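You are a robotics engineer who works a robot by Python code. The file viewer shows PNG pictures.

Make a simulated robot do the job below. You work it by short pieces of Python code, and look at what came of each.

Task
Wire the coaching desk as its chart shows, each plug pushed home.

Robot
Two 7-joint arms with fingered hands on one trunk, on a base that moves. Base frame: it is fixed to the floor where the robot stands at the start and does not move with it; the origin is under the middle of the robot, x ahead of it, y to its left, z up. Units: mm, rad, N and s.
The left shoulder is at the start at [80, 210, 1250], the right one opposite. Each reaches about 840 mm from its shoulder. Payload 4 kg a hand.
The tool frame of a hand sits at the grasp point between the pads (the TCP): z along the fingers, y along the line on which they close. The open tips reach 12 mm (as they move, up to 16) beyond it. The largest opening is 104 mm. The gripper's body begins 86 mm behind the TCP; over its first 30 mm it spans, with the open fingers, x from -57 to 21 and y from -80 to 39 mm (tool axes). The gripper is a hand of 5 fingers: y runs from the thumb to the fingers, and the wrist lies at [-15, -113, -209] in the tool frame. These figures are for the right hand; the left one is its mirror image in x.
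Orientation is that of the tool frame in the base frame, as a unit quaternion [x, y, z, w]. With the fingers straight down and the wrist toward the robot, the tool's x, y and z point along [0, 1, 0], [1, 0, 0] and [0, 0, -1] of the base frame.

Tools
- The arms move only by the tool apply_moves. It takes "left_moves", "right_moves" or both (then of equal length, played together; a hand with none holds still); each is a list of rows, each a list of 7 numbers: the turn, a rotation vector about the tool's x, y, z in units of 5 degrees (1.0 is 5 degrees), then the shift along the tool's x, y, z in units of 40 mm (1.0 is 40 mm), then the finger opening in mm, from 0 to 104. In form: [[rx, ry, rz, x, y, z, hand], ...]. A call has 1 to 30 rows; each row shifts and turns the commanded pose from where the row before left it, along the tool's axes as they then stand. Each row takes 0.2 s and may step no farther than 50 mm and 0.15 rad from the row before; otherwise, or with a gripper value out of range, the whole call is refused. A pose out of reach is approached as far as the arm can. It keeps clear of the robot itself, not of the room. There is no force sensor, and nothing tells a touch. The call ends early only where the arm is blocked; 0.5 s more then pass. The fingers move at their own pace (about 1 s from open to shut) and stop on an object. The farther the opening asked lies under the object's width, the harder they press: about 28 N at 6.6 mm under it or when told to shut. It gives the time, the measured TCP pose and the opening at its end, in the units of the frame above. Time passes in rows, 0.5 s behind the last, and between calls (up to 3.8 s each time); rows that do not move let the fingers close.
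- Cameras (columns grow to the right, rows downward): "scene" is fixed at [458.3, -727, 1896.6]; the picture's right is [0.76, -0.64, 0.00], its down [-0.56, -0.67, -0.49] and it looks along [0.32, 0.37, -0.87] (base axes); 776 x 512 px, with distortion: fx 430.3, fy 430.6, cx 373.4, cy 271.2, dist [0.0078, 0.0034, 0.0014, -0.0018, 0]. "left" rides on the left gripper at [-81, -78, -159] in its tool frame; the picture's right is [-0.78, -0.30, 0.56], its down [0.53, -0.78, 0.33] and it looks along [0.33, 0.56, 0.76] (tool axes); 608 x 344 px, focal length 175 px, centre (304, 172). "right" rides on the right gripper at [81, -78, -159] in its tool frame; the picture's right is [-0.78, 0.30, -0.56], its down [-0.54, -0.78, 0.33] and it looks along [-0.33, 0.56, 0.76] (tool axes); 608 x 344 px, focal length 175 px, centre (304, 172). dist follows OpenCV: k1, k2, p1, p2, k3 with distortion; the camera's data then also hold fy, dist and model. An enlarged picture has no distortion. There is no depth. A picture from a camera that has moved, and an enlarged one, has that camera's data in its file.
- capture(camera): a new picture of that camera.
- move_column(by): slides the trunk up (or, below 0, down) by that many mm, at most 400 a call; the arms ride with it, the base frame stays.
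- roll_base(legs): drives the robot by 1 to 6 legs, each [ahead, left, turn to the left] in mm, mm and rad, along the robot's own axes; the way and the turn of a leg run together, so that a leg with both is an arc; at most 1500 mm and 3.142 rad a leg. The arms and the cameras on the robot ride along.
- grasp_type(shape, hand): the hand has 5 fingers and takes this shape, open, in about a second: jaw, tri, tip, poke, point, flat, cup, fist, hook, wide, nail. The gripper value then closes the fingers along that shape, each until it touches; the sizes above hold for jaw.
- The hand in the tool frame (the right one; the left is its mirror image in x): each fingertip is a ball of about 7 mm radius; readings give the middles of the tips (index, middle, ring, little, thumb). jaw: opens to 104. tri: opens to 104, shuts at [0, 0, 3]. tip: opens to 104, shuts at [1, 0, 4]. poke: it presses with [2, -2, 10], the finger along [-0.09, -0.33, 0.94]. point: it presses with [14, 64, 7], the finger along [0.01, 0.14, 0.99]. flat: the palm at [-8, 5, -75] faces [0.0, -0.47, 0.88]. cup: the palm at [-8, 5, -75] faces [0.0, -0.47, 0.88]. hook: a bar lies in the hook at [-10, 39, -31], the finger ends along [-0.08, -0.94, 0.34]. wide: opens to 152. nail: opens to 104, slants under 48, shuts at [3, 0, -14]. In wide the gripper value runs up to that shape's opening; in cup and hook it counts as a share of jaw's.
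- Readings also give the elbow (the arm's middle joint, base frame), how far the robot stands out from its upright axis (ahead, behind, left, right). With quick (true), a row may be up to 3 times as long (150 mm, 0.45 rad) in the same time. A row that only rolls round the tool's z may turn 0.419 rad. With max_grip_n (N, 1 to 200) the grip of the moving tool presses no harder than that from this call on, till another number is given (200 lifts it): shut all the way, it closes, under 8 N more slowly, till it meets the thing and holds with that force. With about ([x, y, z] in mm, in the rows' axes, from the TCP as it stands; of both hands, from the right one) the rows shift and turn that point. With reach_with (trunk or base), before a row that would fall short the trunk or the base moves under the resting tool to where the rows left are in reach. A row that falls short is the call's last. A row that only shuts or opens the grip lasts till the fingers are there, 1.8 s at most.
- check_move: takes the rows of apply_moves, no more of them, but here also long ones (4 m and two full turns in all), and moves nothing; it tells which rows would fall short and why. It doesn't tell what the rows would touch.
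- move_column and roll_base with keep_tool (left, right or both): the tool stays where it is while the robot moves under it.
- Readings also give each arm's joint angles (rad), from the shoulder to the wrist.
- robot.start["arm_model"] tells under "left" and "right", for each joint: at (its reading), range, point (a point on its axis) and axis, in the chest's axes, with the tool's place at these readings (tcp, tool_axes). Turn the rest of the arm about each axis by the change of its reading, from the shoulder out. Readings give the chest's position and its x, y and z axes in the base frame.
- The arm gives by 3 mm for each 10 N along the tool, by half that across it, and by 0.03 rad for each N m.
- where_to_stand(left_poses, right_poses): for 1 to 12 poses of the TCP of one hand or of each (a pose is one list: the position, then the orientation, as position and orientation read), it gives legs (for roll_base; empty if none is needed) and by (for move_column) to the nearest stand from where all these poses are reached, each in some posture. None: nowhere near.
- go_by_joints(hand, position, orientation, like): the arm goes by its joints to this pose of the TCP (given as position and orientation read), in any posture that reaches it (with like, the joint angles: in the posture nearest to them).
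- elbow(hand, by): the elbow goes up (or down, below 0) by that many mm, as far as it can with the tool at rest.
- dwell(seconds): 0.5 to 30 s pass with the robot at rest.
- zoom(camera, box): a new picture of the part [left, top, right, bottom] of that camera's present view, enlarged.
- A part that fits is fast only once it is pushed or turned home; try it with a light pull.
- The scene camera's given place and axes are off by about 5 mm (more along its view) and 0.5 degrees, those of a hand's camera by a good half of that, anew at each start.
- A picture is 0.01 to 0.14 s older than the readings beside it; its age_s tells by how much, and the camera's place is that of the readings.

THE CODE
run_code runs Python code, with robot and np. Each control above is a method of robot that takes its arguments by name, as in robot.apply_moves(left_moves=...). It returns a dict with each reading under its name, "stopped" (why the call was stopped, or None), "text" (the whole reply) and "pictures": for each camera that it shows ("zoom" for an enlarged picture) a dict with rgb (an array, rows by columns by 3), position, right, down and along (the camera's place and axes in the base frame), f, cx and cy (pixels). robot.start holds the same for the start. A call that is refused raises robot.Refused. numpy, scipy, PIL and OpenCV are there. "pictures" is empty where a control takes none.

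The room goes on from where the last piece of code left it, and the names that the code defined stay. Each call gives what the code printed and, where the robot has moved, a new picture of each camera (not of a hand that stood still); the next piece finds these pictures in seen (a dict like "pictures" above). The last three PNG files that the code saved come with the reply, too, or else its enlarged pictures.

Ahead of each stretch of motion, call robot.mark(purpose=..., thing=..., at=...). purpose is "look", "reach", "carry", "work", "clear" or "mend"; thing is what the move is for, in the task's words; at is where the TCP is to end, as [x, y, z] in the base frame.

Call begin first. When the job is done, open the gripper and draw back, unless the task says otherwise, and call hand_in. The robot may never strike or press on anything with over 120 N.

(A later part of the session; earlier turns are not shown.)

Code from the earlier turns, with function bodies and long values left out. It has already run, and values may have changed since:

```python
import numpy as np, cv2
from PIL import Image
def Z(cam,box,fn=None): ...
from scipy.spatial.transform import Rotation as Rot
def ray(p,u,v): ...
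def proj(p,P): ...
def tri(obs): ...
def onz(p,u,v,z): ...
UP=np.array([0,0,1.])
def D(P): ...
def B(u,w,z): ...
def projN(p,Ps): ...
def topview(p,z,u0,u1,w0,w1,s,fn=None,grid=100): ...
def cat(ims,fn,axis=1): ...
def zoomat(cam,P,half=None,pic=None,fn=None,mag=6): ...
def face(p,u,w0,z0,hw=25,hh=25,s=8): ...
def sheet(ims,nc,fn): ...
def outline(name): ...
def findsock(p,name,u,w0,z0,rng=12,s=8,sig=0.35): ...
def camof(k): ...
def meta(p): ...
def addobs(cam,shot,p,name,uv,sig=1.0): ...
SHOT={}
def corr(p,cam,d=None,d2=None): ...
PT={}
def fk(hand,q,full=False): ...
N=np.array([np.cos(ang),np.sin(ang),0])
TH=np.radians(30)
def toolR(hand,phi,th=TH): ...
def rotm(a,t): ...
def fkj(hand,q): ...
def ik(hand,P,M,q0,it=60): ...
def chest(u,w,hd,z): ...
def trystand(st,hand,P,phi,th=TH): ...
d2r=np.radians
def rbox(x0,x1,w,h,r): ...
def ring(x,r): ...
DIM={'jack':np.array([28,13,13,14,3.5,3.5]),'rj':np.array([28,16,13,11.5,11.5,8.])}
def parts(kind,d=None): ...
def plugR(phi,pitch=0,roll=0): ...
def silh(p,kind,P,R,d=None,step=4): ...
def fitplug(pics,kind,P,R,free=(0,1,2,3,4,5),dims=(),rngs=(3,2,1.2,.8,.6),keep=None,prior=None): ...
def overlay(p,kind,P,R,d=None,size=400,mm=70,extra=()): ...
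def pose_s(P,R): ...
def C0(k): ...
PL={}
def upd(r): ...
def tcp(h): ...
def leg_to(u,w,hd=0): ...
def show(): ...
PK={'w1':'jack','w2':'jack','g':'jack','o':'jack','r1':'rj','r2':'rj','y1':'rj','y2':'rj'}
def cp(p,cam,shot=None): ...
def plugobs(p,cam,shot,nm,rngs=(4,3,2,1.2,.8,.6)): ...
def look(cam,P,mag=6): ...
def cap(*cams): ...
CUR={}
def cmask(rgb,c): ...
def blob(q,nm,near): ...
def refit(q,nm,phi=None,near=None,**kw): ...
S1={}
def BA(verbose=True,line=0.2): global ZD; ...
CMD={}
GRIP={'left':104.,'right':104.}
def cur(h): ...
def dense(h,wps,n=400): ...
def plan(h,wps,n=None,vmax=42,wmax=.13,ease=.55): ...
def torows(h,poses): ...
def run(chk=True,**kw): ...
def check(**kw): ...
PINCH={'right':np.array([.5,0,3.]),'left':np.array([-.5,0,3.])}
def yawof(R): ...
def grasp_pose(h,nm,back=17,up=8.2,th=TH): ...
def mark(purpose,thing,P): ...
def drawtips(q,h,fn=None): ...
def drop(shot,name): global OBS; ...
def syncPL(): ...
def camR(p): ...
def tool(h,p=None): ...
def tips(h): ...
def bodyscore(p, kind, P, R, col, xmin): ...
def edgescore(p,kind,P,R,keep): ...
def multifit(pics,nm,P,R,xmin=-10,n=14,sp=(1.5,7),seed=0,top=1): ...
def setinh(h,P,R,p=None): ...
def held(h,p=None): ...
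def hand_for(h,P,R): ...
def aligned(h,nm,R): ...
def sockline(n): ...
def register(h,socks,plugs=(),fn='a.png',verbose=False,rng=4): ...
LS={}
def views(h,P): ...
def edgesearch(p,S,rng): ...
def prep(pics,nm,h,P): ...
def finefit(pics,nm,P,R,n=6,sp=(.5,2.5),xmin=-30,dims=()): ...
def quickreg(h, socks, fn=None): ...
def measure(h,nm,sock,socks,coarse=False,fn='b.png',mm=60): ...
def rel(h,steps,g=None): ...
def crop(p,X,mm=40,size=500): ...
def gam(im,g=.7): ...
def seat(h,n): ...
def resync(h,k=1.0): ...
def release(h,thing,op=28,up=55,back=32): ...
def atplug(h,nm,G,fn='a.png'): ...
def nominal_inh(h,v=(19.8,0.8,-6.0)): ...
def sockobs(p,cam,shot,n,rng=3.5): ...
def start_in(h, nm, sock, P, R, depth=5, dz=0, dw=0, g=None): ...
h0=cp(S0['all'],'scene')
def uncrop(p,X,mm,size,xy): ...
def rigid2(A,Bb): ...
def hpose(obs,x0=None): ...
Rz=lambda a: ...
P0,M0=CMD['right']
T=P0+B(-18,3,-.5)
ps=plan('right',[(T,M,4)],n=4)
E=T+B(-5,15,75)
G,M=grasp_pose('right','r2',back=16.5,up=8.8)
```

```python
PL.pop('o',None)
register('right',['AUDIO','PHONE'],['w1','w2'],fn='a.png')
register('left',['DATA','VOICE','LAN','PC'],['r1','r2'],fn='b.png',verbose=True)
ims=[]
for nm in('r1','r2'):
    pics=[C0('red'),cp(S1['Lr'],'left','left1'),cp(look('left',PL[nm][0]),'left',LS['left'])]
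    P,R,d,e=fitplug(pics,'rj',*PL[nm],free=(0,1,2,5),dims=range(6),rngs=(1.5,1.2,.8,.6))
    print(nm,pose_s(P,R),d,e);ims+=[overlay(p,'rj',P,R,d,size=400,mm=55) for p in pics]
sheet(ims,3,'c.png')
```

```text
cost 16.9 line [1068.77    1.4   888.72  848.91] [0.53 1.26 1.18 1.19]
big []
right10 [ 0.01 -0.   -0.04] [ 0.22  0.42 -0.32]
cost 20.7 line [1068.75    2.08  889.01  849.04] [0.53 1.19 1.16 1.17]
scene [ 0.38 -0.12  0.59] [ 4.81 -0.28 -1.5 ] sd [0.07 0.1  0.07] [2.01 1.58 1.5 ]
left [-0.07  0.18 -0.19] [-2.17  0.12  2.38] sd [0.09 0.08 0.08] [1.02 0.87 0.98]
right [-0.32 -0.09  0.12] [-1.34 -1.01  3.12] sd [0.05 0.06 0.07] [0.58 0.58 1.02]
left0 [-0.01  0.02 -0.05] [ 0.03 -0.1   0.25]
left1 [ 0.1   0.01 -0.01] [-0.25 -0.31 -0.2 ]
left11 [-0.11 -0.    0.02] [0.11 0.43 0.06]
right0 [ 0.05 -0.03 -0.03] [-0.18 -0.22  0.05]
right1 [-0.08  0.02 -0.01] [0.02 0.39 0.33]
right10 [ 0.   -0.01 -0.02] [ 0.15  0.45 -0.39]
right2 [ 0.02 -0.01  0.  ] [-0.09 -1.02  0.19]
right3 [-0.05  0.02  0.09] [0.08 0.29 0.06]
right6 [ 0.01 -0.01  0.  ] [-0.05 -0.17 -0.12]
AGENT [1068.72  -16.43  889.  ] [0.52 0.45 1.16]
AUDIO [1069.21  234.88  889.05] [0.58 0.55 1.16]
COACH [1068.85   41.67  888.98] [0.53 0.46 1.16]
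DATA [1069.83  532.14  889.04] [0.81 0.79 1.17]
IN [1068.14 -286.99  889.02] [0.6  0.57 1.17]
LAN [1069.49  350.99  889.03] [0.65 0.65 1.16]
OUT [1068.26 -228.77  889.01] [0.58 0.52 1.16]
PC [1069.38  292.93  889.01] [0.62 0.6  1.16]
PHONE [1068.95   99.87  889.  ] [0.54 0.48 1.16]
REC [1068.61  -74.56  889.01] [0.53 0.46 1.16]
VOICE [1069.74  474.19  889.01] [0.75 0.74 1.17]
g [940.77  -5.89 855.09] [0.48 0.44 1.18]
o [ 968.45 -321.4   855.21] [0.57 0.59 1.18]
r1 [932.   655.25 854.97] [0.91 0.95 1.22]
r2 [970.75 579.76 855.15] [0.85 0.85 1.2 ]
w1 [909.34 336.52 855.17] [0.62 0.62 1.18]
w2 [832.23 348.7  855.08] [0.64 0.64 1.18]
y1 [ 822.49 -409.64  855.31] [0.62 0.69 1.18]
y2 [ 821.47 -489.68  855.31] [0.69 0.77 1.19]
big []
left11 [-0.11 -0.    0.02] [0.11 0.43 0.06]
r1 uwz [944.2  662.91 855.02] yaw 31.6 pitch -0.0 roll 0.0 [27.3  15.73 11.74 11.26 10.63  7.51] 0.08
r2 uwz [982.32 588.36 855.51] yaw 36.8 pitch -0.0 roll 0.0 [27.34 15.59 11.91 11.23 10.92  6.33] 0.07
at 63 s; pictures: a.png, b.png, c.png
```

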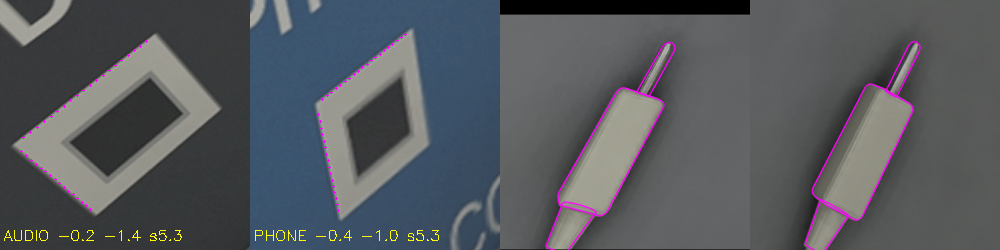

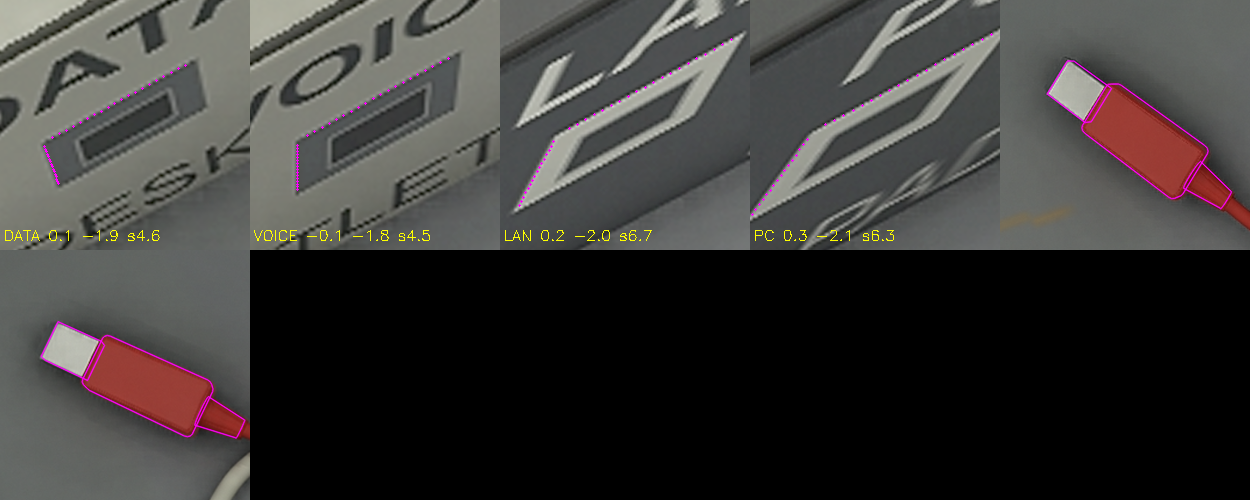

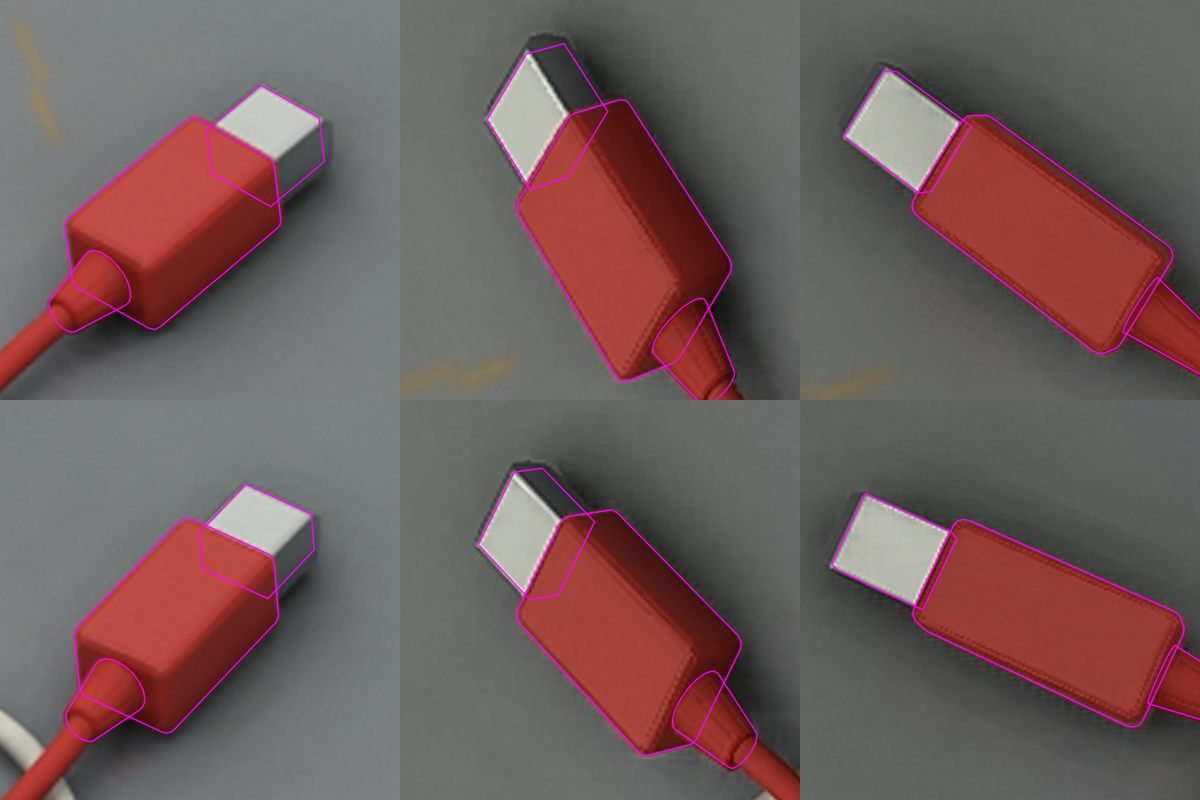

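```python
DIM['rj']=np.array([27.4,15.7,12,11.4,11.2,7.8])
PL['r1']=(B(944.2,662.9,855.2),plugR(d2r(31.6)));PL['r2']=(B(982.3,588.4,855.2),plugR(d2r(36.6)))
ZG=858.8
def grasp_pose(h,nm,back=17,z=None,th=TH):
    P,R=PL[nm];M=toolR(h,yawof(R),th);c=P-back*R[:,0];c[2]=ZG if z is None else z
    return c-M@PINCH[h],M
resync('right');resync('left')
G,M=grasp_pose('right','r2',back=17)
P0,M0=CMD['right'];Pl,Ml=CMD['left']
ps=plan('right',[(G+B(-25,-75,85),Rot.from_matrix([M0,M]).mean([.15,.85]).as_matrix(),32),(G+B(0,-3,34),M,31),(G+1.5*UP,M,30)])
pl=plan('left',[(Pl+B(-110,270,10),Ml,104)],n=10)
print(len(ps));check(right=ps,left=pl+[pl[-1]]*(len(ps)-len(pl)))
mark('reach','red cord plug',G)
r=run(right=ps,left=pl);atplug('right','r2',G);show()
```

```text
12
every row is in reach
left fingertips at the last pose, as now bent (base frame): [[1204.0, 544.0, 1107.0], [1211.0, 560.0, 1106.0], [1217.0, 576.0, 1110.0], [1219.0, 591.0, 1129.0], [1096.0, 588.0, 1109.0]]
right fingertips at the last pose, as now bent (base frame): [[1114.0, 188.0, 858.0], [1074.0, 205.0, 898.0], [1056.0, 203.0, 897.0], [1042.0, 201.0, 897.0], [1099.0, 234.0, 859.0]]
left rows 12 err [-0.77  0.74  0.33] [-0.19 -0.04 -0.16] open 103.7
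right rows 12 err [-2.99 -0.36  1.35] [-0.11  0.09  0.15] open 31.7
cam [-2.53  1.01  4.15] tcp [-2.99 -0.36  2.85]
t 66.6 robot [413.46 552.65] 0.8 chest z 1247.9
left [ 886.6   930.57 1110.8 ] open 103.7 q [-0.155, 1.208, 0.939, 1.81, -0.571, -2.019, -1.042] elbow [ 760.34  709.62 1130.4 ] tips [-5.3, 57.8, 2.9] [-0.2, -59.9, 2.3]
right [964.11 576.75 864.  ] open 31.7 q [-1.122, 0.482, 0.658, 1.332, -0.909, -1.187, 1.681] elbow [539.76 462.14 974.2 ] tips [0.6, 22.7, 3.9] [0.1, -23.0, 3.0]
at 67 s; pictures: scene, right, left, a.png
```

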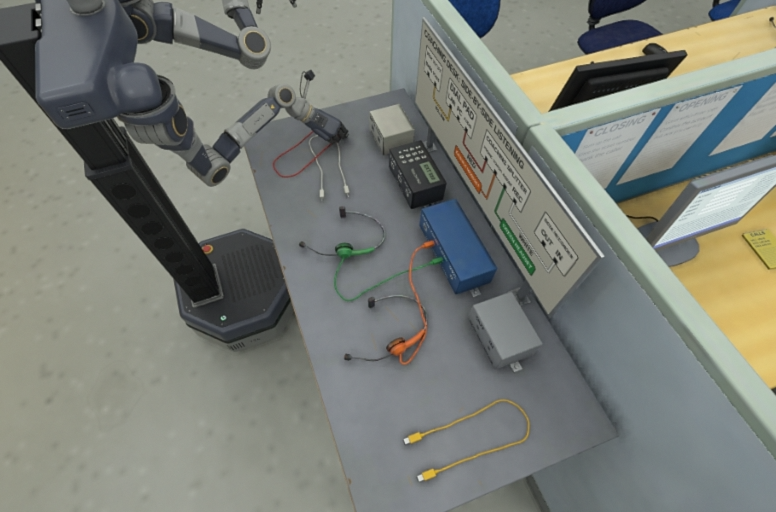

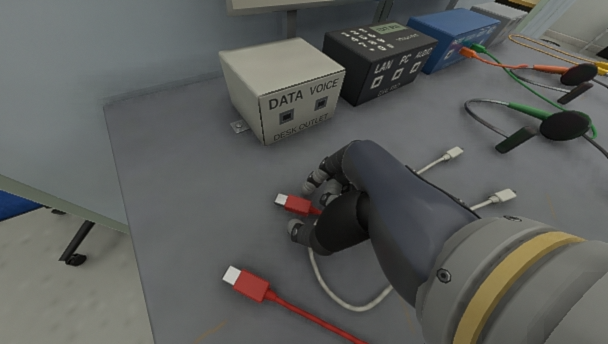

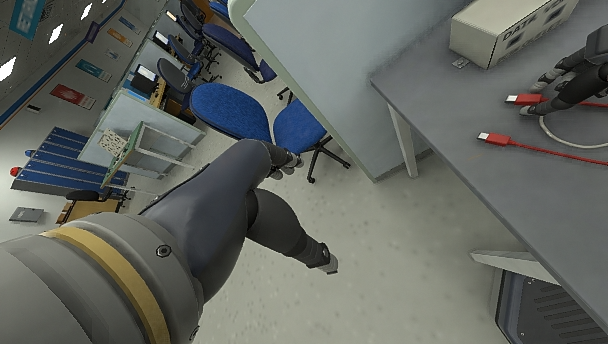

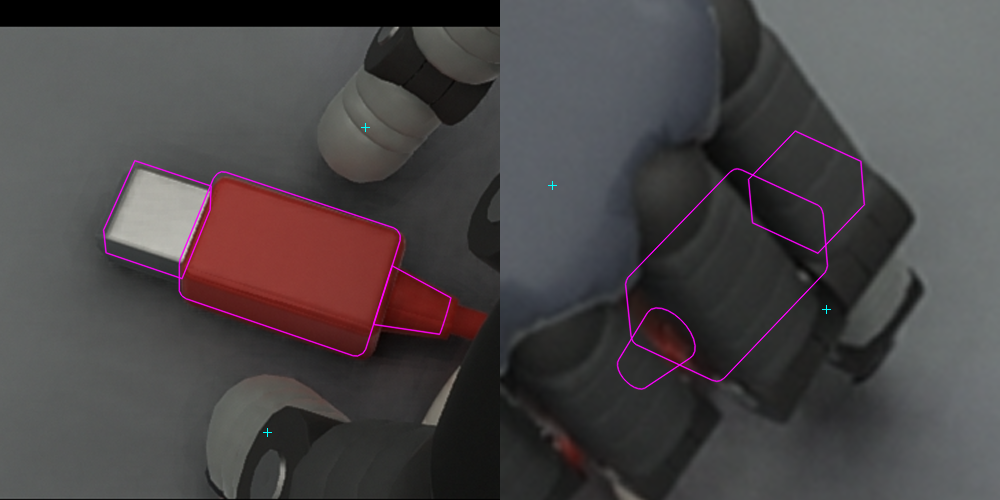

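```python
register('right',['DATA','VOICE','LAN','PC','AUDIO'],['r1','r2','w1','w2'],fn='b.png')
def treg(h):
    p=CUR[h];q=corr(p,h,np.zeros(6),SHOT[LS[h]]);return tool(h,q)
print(D(treg('right')[0]-G))
G,M=grasp_pose('right','r2',back=17);print(D(treg('right')[0]-G))
cap('left');Image.fromarray(gam(look('left',G)['rgb'])).save('c.png')
```

```text
cost 22.5 line [1068.61    1.51  888.72  848.81] [0.52 0.83 1.07 1.09]
big []
right12 [-0.01 -0.04  0.04] [-0.09 -0.02  0.48]
[-2.22  1.02  3.72]
[-1.46  1.12  3.72]
at 67 s; pictures: b.png, c.png
```

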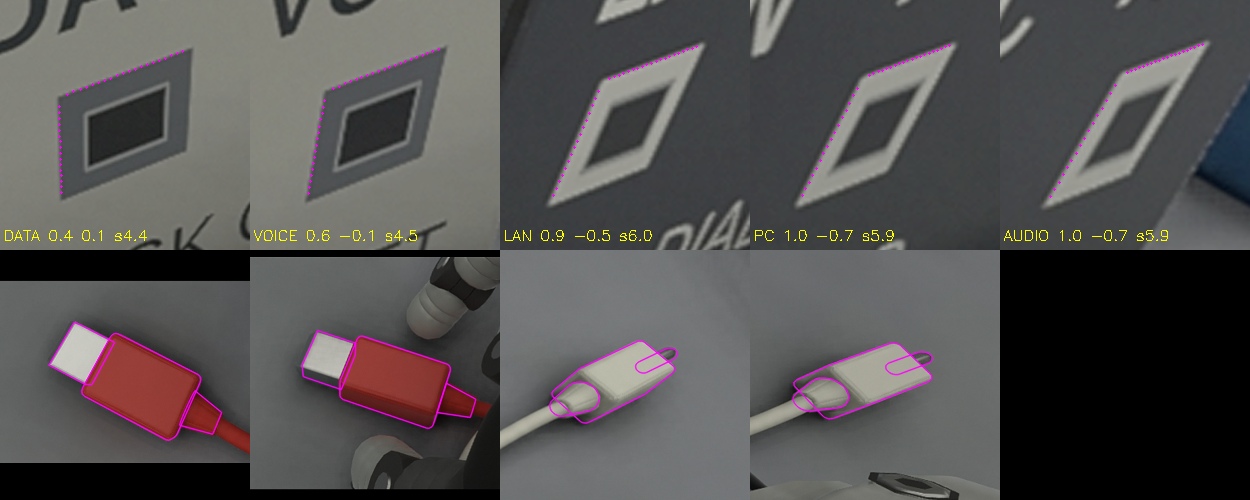

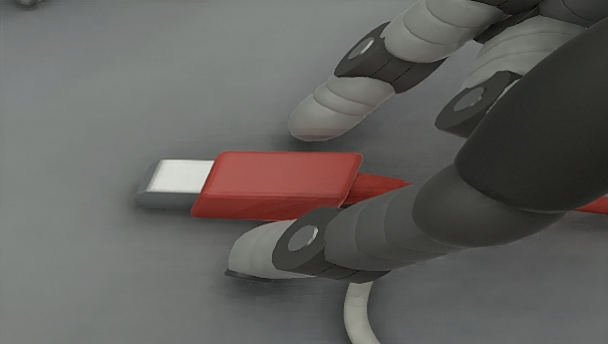

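```python
P0,M=CMD['right'];c=B(1.5,-1,-3.7)
r=run(right=[(P0+.7*c,M,24),(P0+c,M,16),(P0+c,M,7.5)])
cap('right','left');print(D(tool('right')[0]-G));show()
PL.pop('r2')
pics=prep([cp(look('right',G),'right'),cp(look('left',G),'left',LS['left'] and None)],'r2','right',G)
nominal_inh('right');P,R=held('right')
P,R=multifit(pics,'r2',P,R,n=8,sp=(1,4));setinh('right',P,R)
sheet([gam(overlay(p,'rj',P,R,size=600,mm=70)) for p in pics],2,'b.png')
```

```text
right rows 3 err [-1.8  -0.29  2.35] [0.01 0.03 0.29] open 14.0
[1.15 0.29 0.86]
t 68.0 robot [413.37 552.61] 0.8 chest z 1247.9
left [ 885.59  930.41 1110.7 ] open 103.7 q [-0.154, 1.208, 0.939, 1.808, -0.571, -2.018, -1.04] elbow [ 760.34  709.62 1130.4 ] tips [-5.3, 57.8, 2.9] [-0.2, -59.9, 2.3]
right [966.8  575.82 861.3 ] open 14.0 q [-1.114, 0.483, 0.658, 1.321, -0.906, -1.173, 1.681] elbow [542.   462.11 976.3 ] tips [1.2, 11.2, 2.9] [1.3, -12.5, 0.7]
0.7 uwz [981.5  589.54 857.99] yaw 39.0 pitch 2.7 roll -3.0 0.09
0.98 uwz [981.13 589.42 858.19] yaw 36.1 pitch -1.8 roll -3.5 0.06
0.98 uwz [981.11 589.42 858.21] yaw 35.9 pitch -2.1 roll -3.5 0.07
in hand [18.56  1.36 -4.  ] yaw 2.1 pitch 2.8 roll -3.1
at 68 s; pictures: scene, right, b.png
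```

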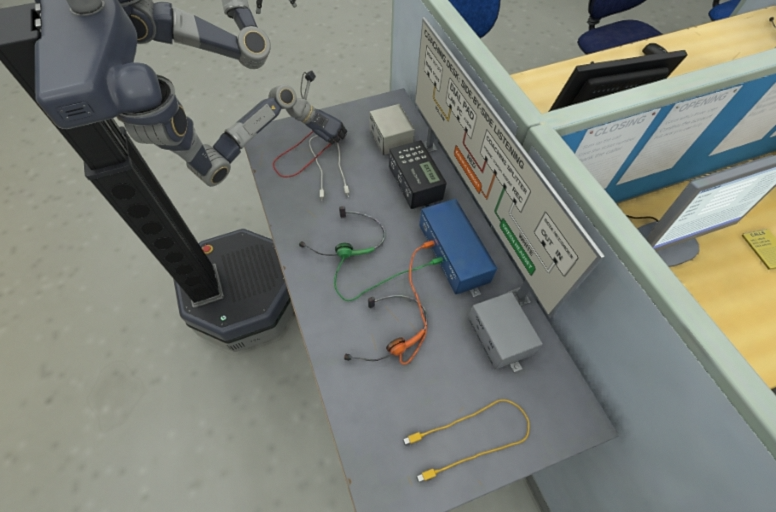

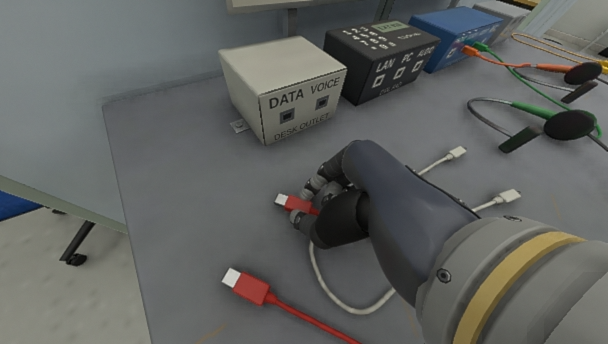

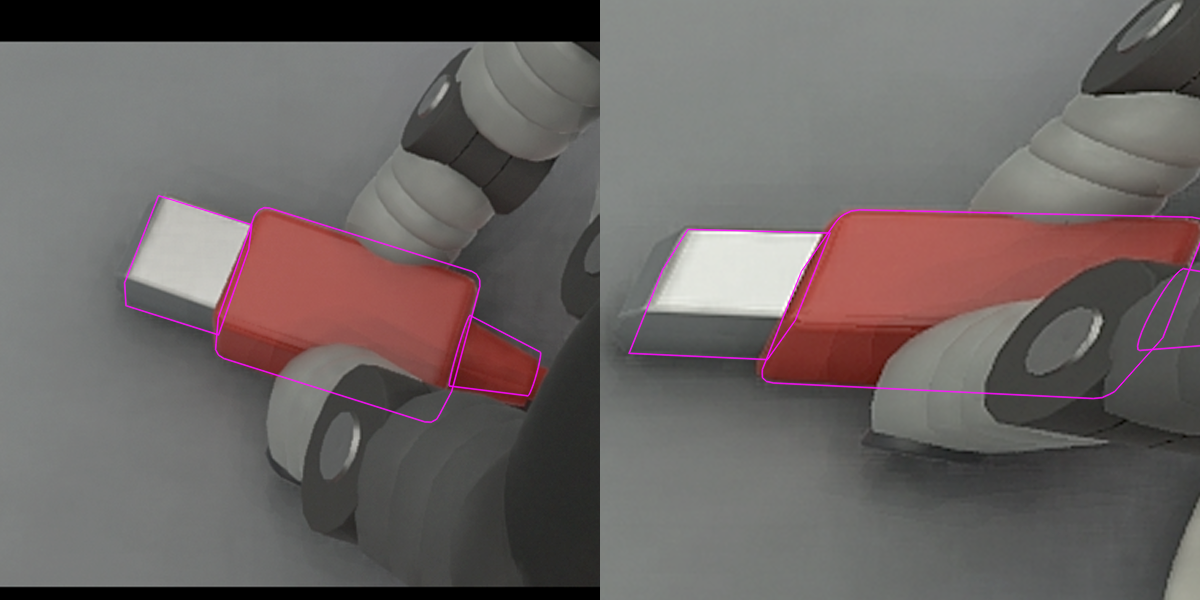

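```python
def carry(h,wps,g,lift=((0,0,5),(0,0,16)),vmax=34,**kw):
    P0,M0=CMD[h];ps=[(P0+B(*l),M0,g) for l in lift];CM=CMD[h];CMD[h]=ps[-1][:2]
    ps+=plan(h,wps,vmax=vmax,**kw);CMD[h]=CM;return ps
def mixR(A,Bm,f): return A@Rot.from_rotvec(Rot.from_matrix(A.T@Bm).as_rotvec()*f).as_matrix()
nominal_inh('right',(19,.8,-5.3));resync('right',.5)
T,M=hand_for('right',PT['AUDIO']-24*N,plugR(0));P0,M0=CMD['right']
ps=carry('right',[(B(965,520,950),mixR(M0,M,.1),7.5),(B(985,370,985),mixR(M0,M,.5),7.5),(T+B(-12,18,48),mixR(M0,M,.95),7.5),(T,M,7.5)],7.5)
mark('carry','red cord plug',T);print(len(ps));check(right=ps)
r=run(right=ps);show()
P,R,pics=measure('right','r2','AUDIO',['PC','AUDIO','PHONE'],coarse=True,mm=80)
```

```text
right resync [-1.39  0.6   2.78] [0.06 0.14 0.3 ]
18
every row is in reach
right fingertips at the last pose, as now bent (base frame): [[1040.0, -144.0, 890.0], [1011.0, -118.0, 934.0], [995.0, -108.0, 933.0], [984.0, -103.0, 932.0], [1048.0, -121.0, 891.0]]
right rows 18 err [-0.5  -1.65 -3.24] [ 0.01 -0.16 -0.31] open 14.8
t 72.2 robot [413.37 552.61] 0.8 chest z 1248.3
left [ 886.36  930.05 1111.6 ] open 103.7 q [-0.154, 1.206, 0.939, 1.812, -0.569, -2.019, -1.042] elbow [ 761.42  706.39 1132.3 ] tips [-5.3, 57.8, 2.9] [-0.2, -59.9, 2.3]
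right [1025.47  232.47  890.8 ] open 14.8 q [-0.531, 0.611, 0.855, 1.335, -0.993, -1.127, 1.541] elbow [627.88 440.72 996.4 ] tips [1.8, 12.1, 4.1] [2.0, -13.4, 1.8]
right13 [ 0.03 -0.    0.01] [-0.07 -0.12 -0.7 ] res 0.4
0.93 uwz [1045.91  233.92  885.85] yaw -0.1 pitch -0.2 roll -0.5 0.04
0.93 uwz [1045.92  233.92  885.85] yaw -0.1 pitch -0.1 roll -0.5 0.04
0.93 uwz [1045.9   233.92  885.84] yaw -0.1 pitch -0.2 roll -0.5 0.04
1.38 uwz [1046.    233.92  885.8 ] yaw -0.2 pitch 0.0 roll -0.6 0.04 tip [1057.4   233.89  885.8 ] 
1.39 uwz [1045.99  233.92  885.79] yaw -0.1 pitch 0.3 roll -0.6 0.05 tip [1057.39  233.9   885.84] 
1.39 uwz [1046.    233.92  885.79] yaw -0.1 pitch 0.3 roll -0.6 0.05 tip [1057.4   233.9   885.85] 
1.4 uwz [1046.    233.92  885.79] yaw -0.1 pitch 0.2 roll -0.6 0.05 tip [1057.4   233.89  885.84] 
in hand [19.56  0.35 -5.86] yaw 0.2 pitch -0.2 roll -0.6
tip - socket [-11.56  -1.03  -2.94] front - socket [-22.96  -0.99  -2.94]
at 72 s; pictures: scene, right, b.png
```

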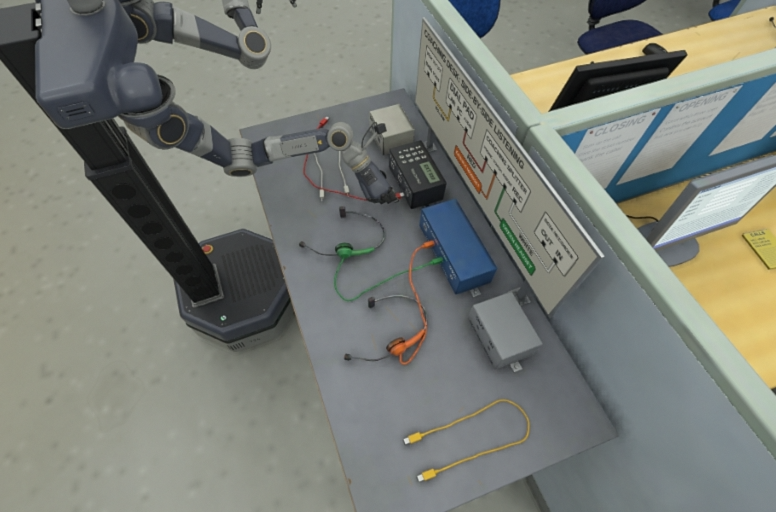

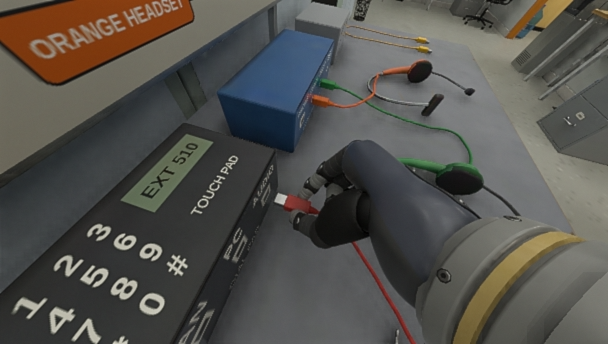

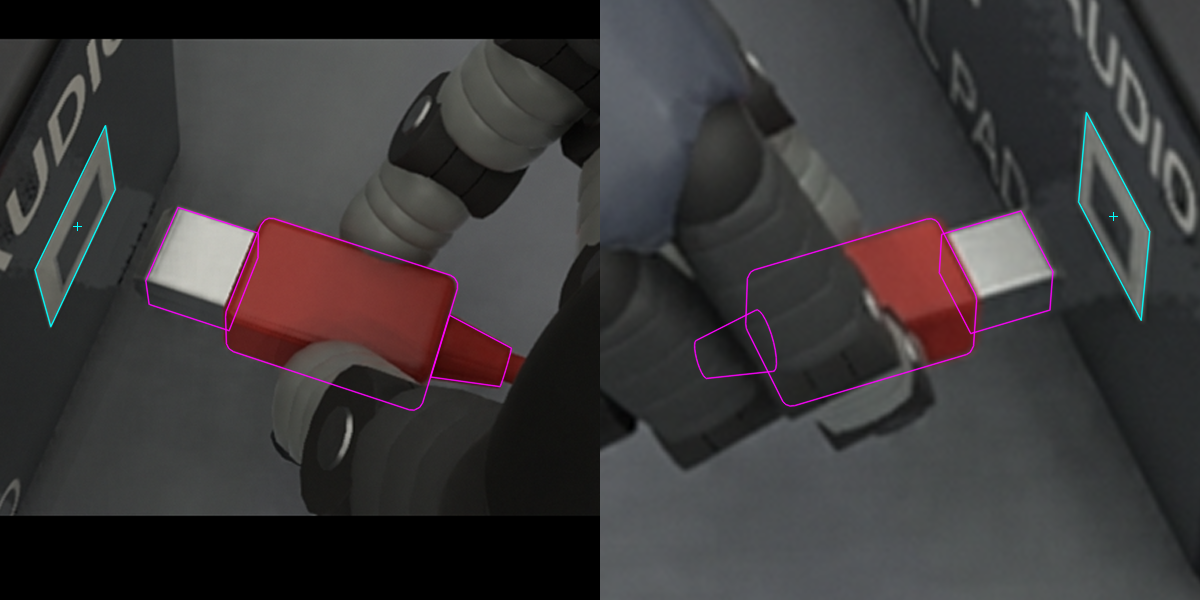

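```python
def start_in(h,nm,sock,P,R,depth=5,dz=0,dw=0,g=None):
    nl=13.6 if PK[nm]=='rj' else 14;P0,M0=CMD[h];Rt=aligned(h,nm,R);dR=Rt@R.T;S=PT[sock]+B(0,dw,dz)
    gap=(S-P)@N-nl;g=GRIP[h] if g is None else g
    def at(s,f=1.):
        d=Rot.from_rotvec(Rot.from_matrix(dR).as_rotvec()*f).as_matrix()
        F=S+(s-nl)*N;F=F+(1-f)*((P-S)-((P-S)@N)*N)
        return F+d@(P0-P),d@M0,g
    return [at(-gap+(gap-2)*.35,.6),at(-gap+(gap-2)*.75),at(-1.5)]+[at(s) for s in np.linspace(1,depth,3)]
ps=start_in('right','r2','AUDIO',P,R,depth=6)
mark('work','red cord plug',ps[-1][0]+8*N)
r=run(right=ps)
P,R,pics=measure('right','r2','AUDIO',['PC','PHONE'],coarse=True,mm=70)
```

```text
right rows 6 err [-1.85 -1.21 -0.29] [-0.05 -0.06 -0.21] open 14.7
right14 [-0.    0.01  0.07] [-0.2  -0.27  0.31] res 0.4
0.51 uwz [1058.57  234.98  888.96] yaw 1.5 pitch -3.4 roll 1.7 0.05
0.51 uwz [1058.56  234.97  888.96] yaw 1.5 pitch -3.4 roll 1.7 0.05
0.51 uwz [1058.59  234.97  888.95] yaw 1.5 pitch -3.3 roll 1.7 0.06
1.16 uwz [1058.54  234.98  888.96] yaw 1.4 pitch -3.2 roll 1.5 0.06 tip [1069.92  235.26  888.32] 
1.16 uwz [1058.55  234.97  888.96] yaw 1.4 pitch -3.3 roll 1.5 0.06 tip [1069.93  235.25  888.3 ] 
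1.17 uwz [1058.54  234.98  888.96] yaw 1.4 pitch -3.3 roll 1.5 0.06 tip [1069.92  235.26  888.31] 
1.19 uwz [1058.55  234.98  888.97] yaw 1.4 pitch -3.4 roll 1.1 0.07 tip [1069.93  235.25  888.29] 
in hand [18.73  0.1  -8.02] yaw 1.3 pitch -3.3 roll 1.1
tip - socket [ 0.96  0.34 -0.42] front - socket [-10.42   0.06   0.22]
at 74 s; pictures: scene, right, b.png
```

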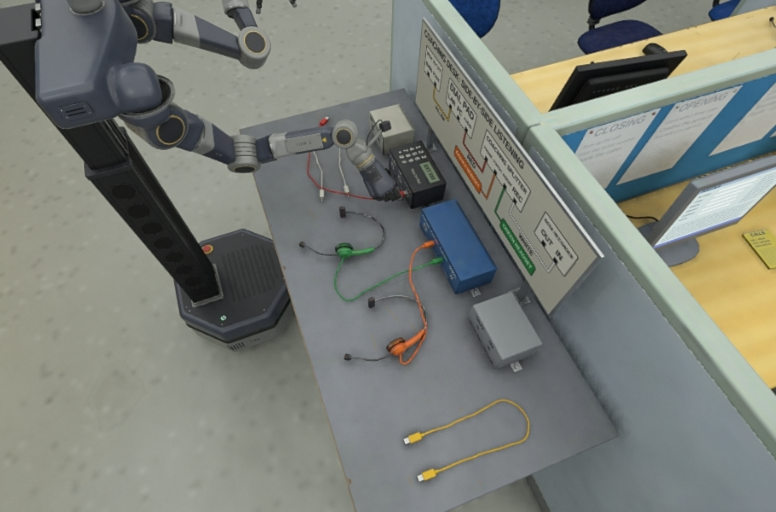

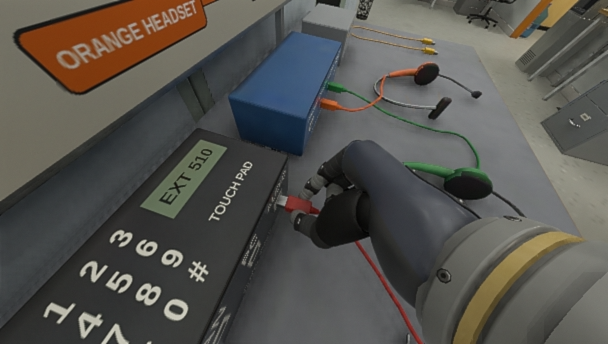

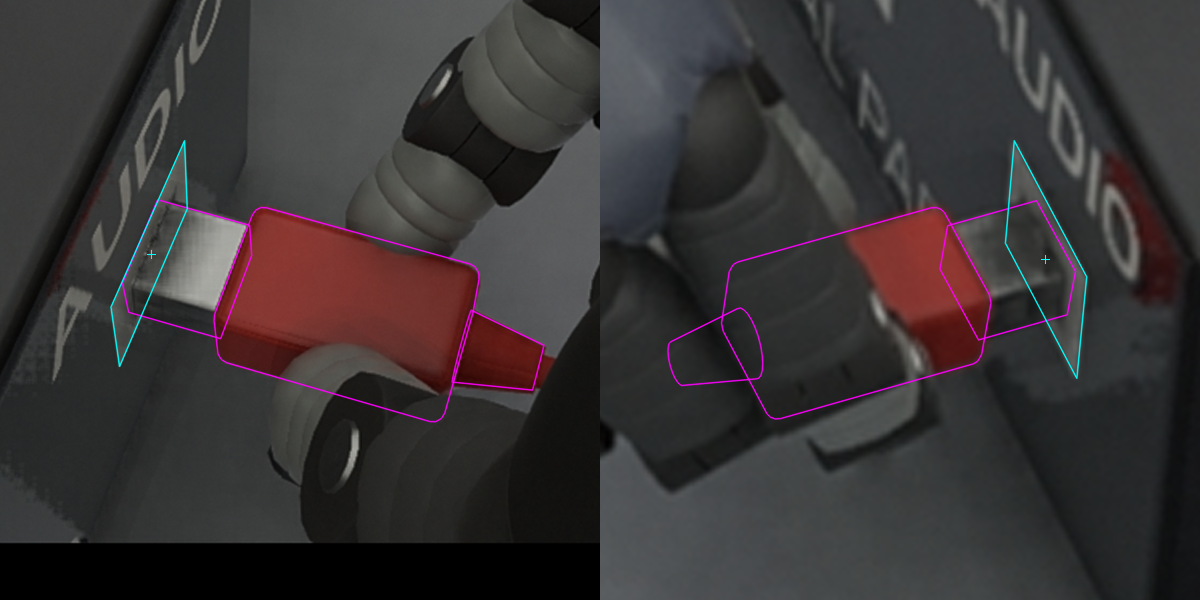

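```python
r=run(right=rel('right',[(2.5,.3,-.9),(6.5,.5,-1.3),(10.5,.5,-1.3),(14,.5,-1.3),(16.5,.5,-1.3),(18.5,.5,-1.3)]))
A=seat('right','AUDIO');sheet(A,2,'a.png');show()
P,R,pics=measure('right','r2','AUDIO',['PHONE'],coarse=True,mm=70)
```

```text
right rows 6 err [-9.29 -2.55  0.31] [-0.21  0.37 -0.37] open 13.3
t 75.7 robot [413.24 552.67] 0.8 chest z 1249.5
left [ 884.43  930.09 1111.4 ] open 103.7 q [-0.155, 1.206, 0.941, 1.805, -0.569, -2.012, -1.038] elbow [ 760.81  706.6  1131.1 ] tips [-5.3, 57.8, 2.9] [-0.2, -59.9, 2.3]
right [1050.54  232.91  896.  ] open 13.3 q [-0.454, 0.705, 0.824, 1.201, -1.042, -1.108, 1.557] elbow [ 653.46  439.22 1012.3 ] tips [0.6, 12.2, 3.2] [-4.1, -12.2, 1.2]
right15 [ 0.05 -0.09 -0.02] [-0.69 -0.36 -0.05] res 0.4
4.48 uwz [1066.29  234.7   889.87] yaw 4.8 pitch 1.6 roll 28.0 0.16
4.53 uwz [1066.28  234.76  890.03] yaw 4.9 pitch 2.0 roll 29.0 0.12
4.55 uwz [1066.3   234.78  890.04] yaw 5.3 pitch 2.7 roll 28.3 0.17
5.01 uwz [1066.29  234.71  889.77] yaw 5.0 pitch 0.7 roll 28.0 0.11 tip [1077.65  235.7   889.92] 
5.04 uwz [1066.31  234.76  889.88] yaw 5.3 pitch 1.6 roll 27.8 0.13 tip [1077.65  235.81  890.2 ] 
5.05 uwz [1066.31  234.67  889.66] yaw 5.0 pitch 1.0 roll 26.1 0.1 tip [1077.66  235.67  889.85] 
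5.06 uwz [1066.27  234.8   890.  ] yaw 5.6 pitch 2.2 roll 27.9 0.13 tip [1077.61  235.92  890.44] 
in hand [17.    0.44 -7.16] yaw 5.4 pitch 1.2 roll 27.6
tip - socket [8.68 0.78 1.18] front - socket [-2.67 -0.21  1.04]
at 76 s; pictures: scene, right, a.png, b.png
```

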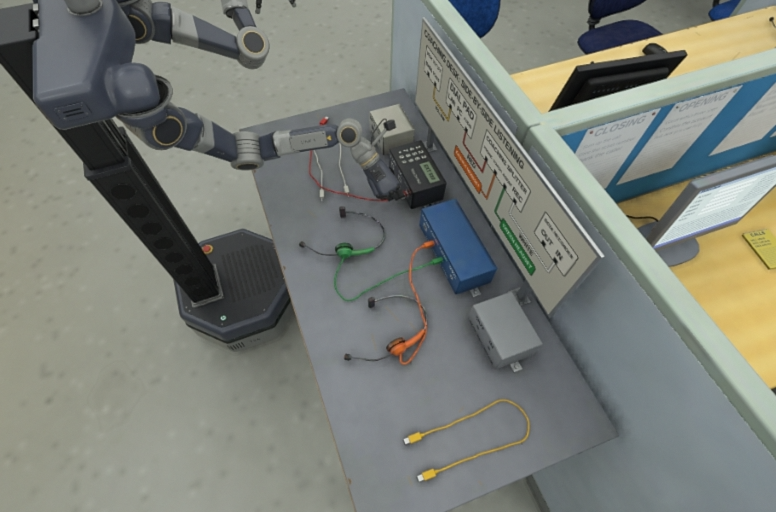

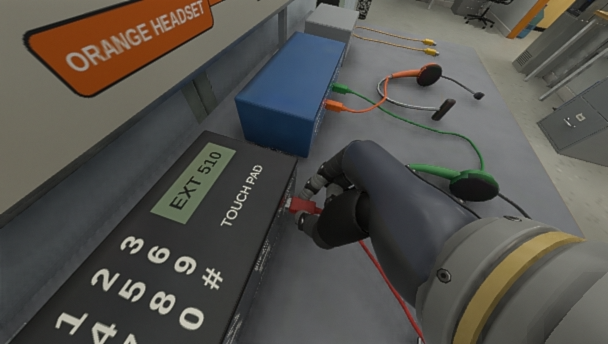

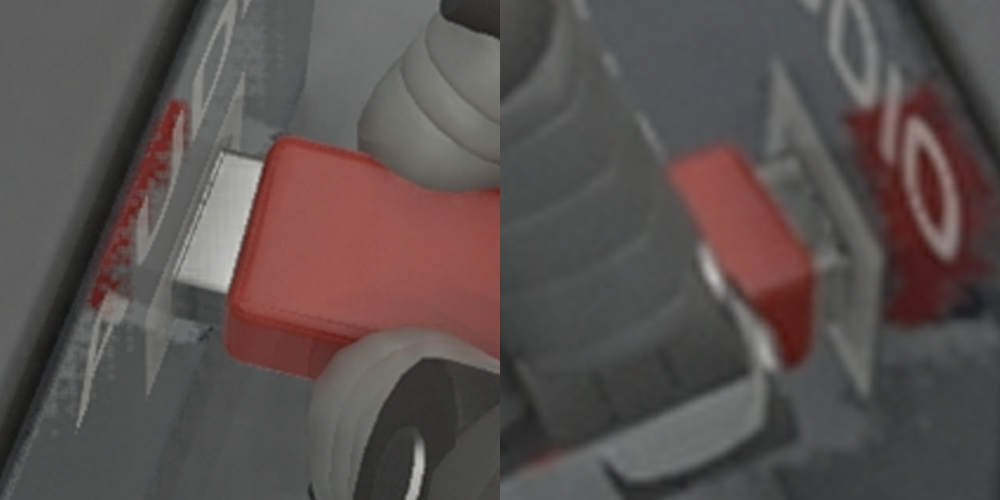

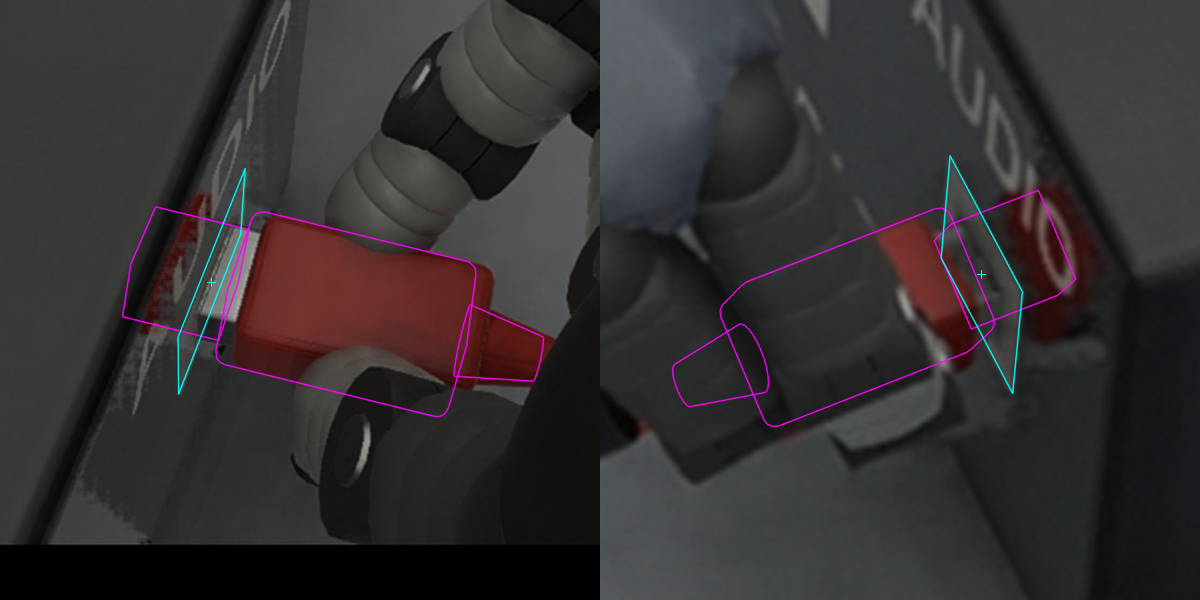

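```python
def insock(h,nm,sock,socks,fn='b.png',pics=None):
    if pics is None:
        cap(h,'scene')
        if socks: quickreg(h,socks)
        pics=prep(views(h,PT[sock]-8*N),nm,h,PT[sock])
    kind=PK[nm];keep=lambda i,x:i==0;out=[]
    for gap in np.arange(0,12.1,1.5):
        P,R,d,e=fitplug(pics,kind,PT[sock]-gap*N,plugR(0),rngs=(1.5,1.2,.8,.6),keep=keep,prior=(5,.5,.5,2,3,3))
        m=0
        for p in pics:
            sc=p['_sc'];S,_=silh(p,kind,P,R,step=max(2,sc*.7));S=[s for s in S if s[0]==0];m+=len(edgesearch(p,S,max(2.,.4*sc)))/len(S)
        out.append((-m,P,R,e))
    out.sort(key=lambda o:o[0])
    for o in out[:2]: print(round(o[0],2),pose_s(o[1],o[2]),o[3],'front - socket',D(o[1]-PT[sock]))
    P,R=out[0][1:3]
    sheet([gam(overlay(p,kind,P,R,size=600,mm=60,extra=[sockline(sock)])) for p in pics],2,fn)
    return P,R
P,R=insock('right','r2','AUDIO',[],pics=pics);setinh('right',P,R)
```

```text
-0.52 uwz [1064.37  234.25  888.63] yaw 4.7 pitch 0.4 roll 0.0 0.05 front - socket [-4.59 -0.67 -0.11]
-0.52 uwz [1064.37  234.25  888.63] yaw 4.7 pitch 0.3 roll 0.0 0.04 front - socket [-4.59 -0.67 -0.11]
in hand [15.1  -0.05 -8.32] yaw 5.1 pitch 0.8 roll -0.3
at 76 s; pictures: b.png
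```

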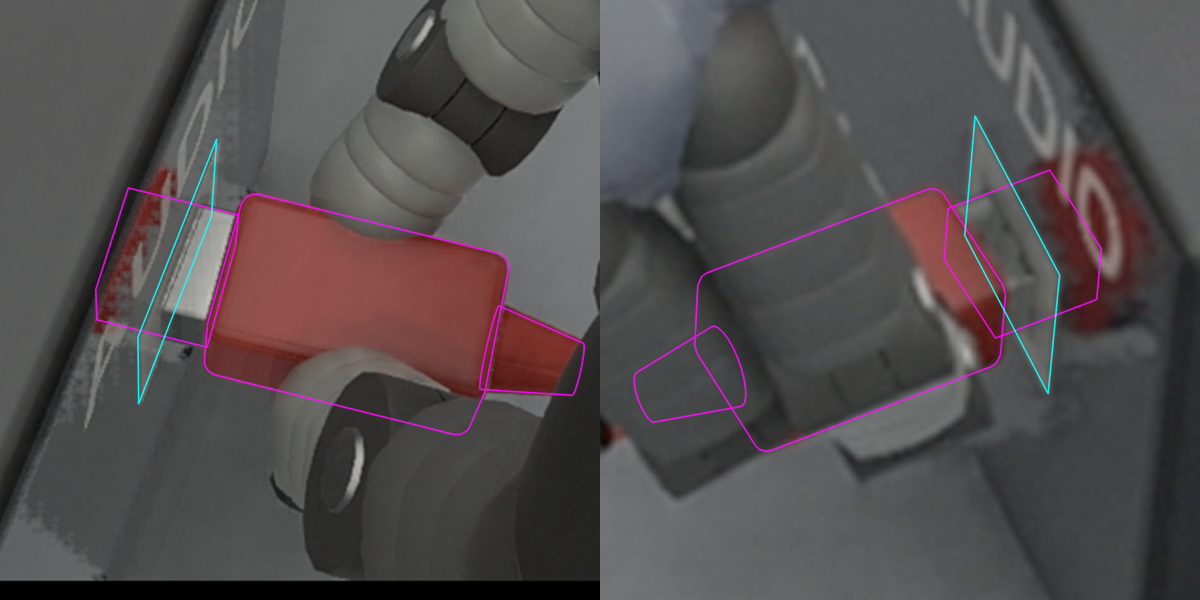

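```python
def steer(h,sock,steps,g=None):
    # steps: (forward, left, up, yaw deg about the plug body), summed from the present command
    P0,M=CMD[h];c=P0+B(3,0,0);out=[]
    for f,l,u,a in steps:
        out.append((c+Rz(a)@(P0-c)+B(f,l,u),Rz(a)@M,GRIP[h] if g is None else g))
    return out
r=run(right=steer('right','AUDIO',[(0,1.3,-.3,-2),(.8,2.4,-.6,-4),(2.5,2.6,-.6,-4.5),(4,2.6,-.6,-4.5)]))
P,R=insock('right','r2','AUDIO',['PHONE']);show()
```

```text
right rows 4 err [-9.66 -4.27 -0.09] [-0.04  0.43 -0.53] open 13.2
right16 [ 0.08 -0.01 -0.01] [-0.09 -0.56 -0.13] res 0.4
-0.6 uwz [1065.25  233.77  888.7 ] yaw 4.2 pitch 0.7 roll -2.7 0.03 front - socket [-3.71 -1.15 -0.04]
-0.59 uwz [1064.81  233.64  888.85] yaw 3.9 pitch 1.1 roll -0.4 0.04 front - socket [-4.15 -1.28  0.11]
t 76.7 robot [413.37 552.61] 0.8 chest z 1248.3
left [ 883.99  930.14 1111.7 ] open 103.7 q [-0.154, 1.208, 0.939, 1.805, -0.571, -2.014, -1.038] elbow [ 761.47  710.03 1130.2 ] tips [-5.3, 57.8, 2.9] [-0.2, -59.9, 2.3]
right [1054.18  234.03  895.  ] open 13.2 q [-0.454, 0.754, 0.836, 1.134, -1.136, -1.136, 1.665] elbow [ 667.36  445.16 1021.3 ] tips [0.9, 13.0, 3.0] [-7.5, -11.2, 1.0]
at 77 s; pictures: scene, right, b.png
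```

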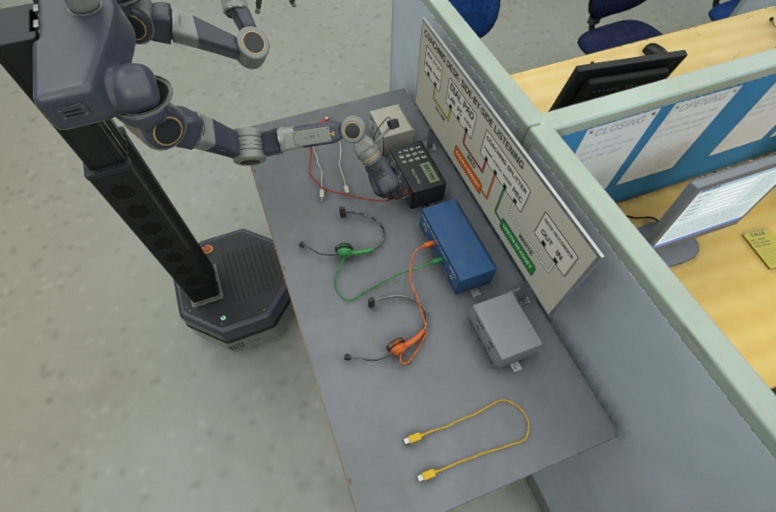

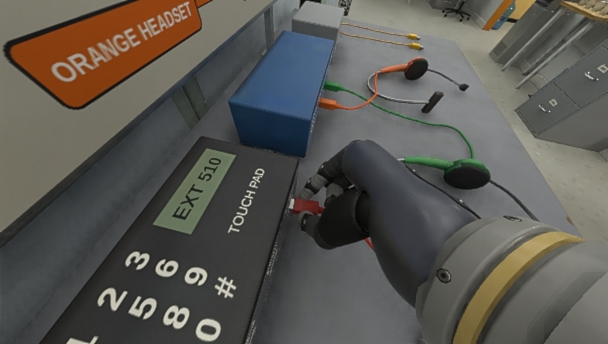

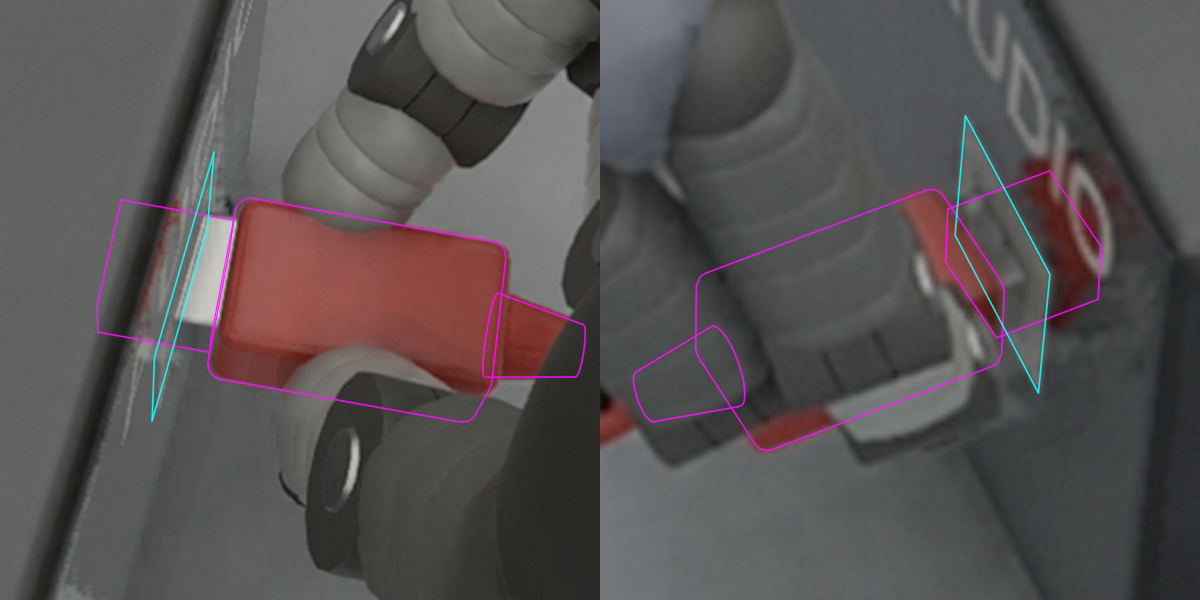

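```python
P0,M=CMD['right']
mark('mend','red cord plug',P0+B(-21,-2.6,-1.5))
ps=[(P0+B(-5,-1.5,0),M,7.5),(P0+B(-10,-2.6,0),M,9),(P0+B(-12,-2.6,0),M,22),(P0+B(-17,-2.6,-1),M,22),(P0+B(-21,-2.6,-1.5),M,22)]
r=run(right=ps)
P,R=insock('right','r2','AUDIO',['PC','PHONE']);show();print('tips',[D(t-PT['AUDIO']) for t in tips('right')],'tool',D(treg('right')[0]-PT['AUDIO']))
```

```text
right rows 5 err [-2.14 -1.49 -1.99] [-0.24 -0.04  0.01] open 19.8
right17 [ 0.04 -0.06  0.06] [-1.54 -0.35 -0.48] res 0.6
-1.23 uwz [1065.1   234.7   888.28] yaw 3.6 pitch 1.6 roll -0.9 0.01 front - socket [-3.86 -0.22 -0.46]
-1.23 uwz [1065.1   234.69  888.27] yaw 3.6 pitch 1.6 roll -0.8 0.01 front - socket [-3.86 -0.22 -0.47]
t 78.0 robot [413.46 552.65] 0.8 chest z 1248.9
left [ 886.46  928.92 1112.1 ] open 103.7 q [-0.154, 1.208, 0.937, 1.812, -0.571, -2.021, -1.042] elbow [ 763.11  713.4  1131.7 ] tips [-5.3, 57.8, 2.9] [-0.2, -59.9, 2.3]
right [1040.7   234.21  891.6 ] open 19.8 q [-0.497, 0.695, 0.852, 1.227, -1.091, -1.145, 1.637] elbow [ 648.16  445.26 1011.6 ] tips [0.4, 16.3, 3.3] [-6.8, -14.7, 1.3]
tips [array([-27.99, -16.63,   1.14]), array([-32.8 ,  14.85,  -0.48])] tool [-26.9    0.01   4.41]
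at 78 s; pictures: scene, right, b.png
```

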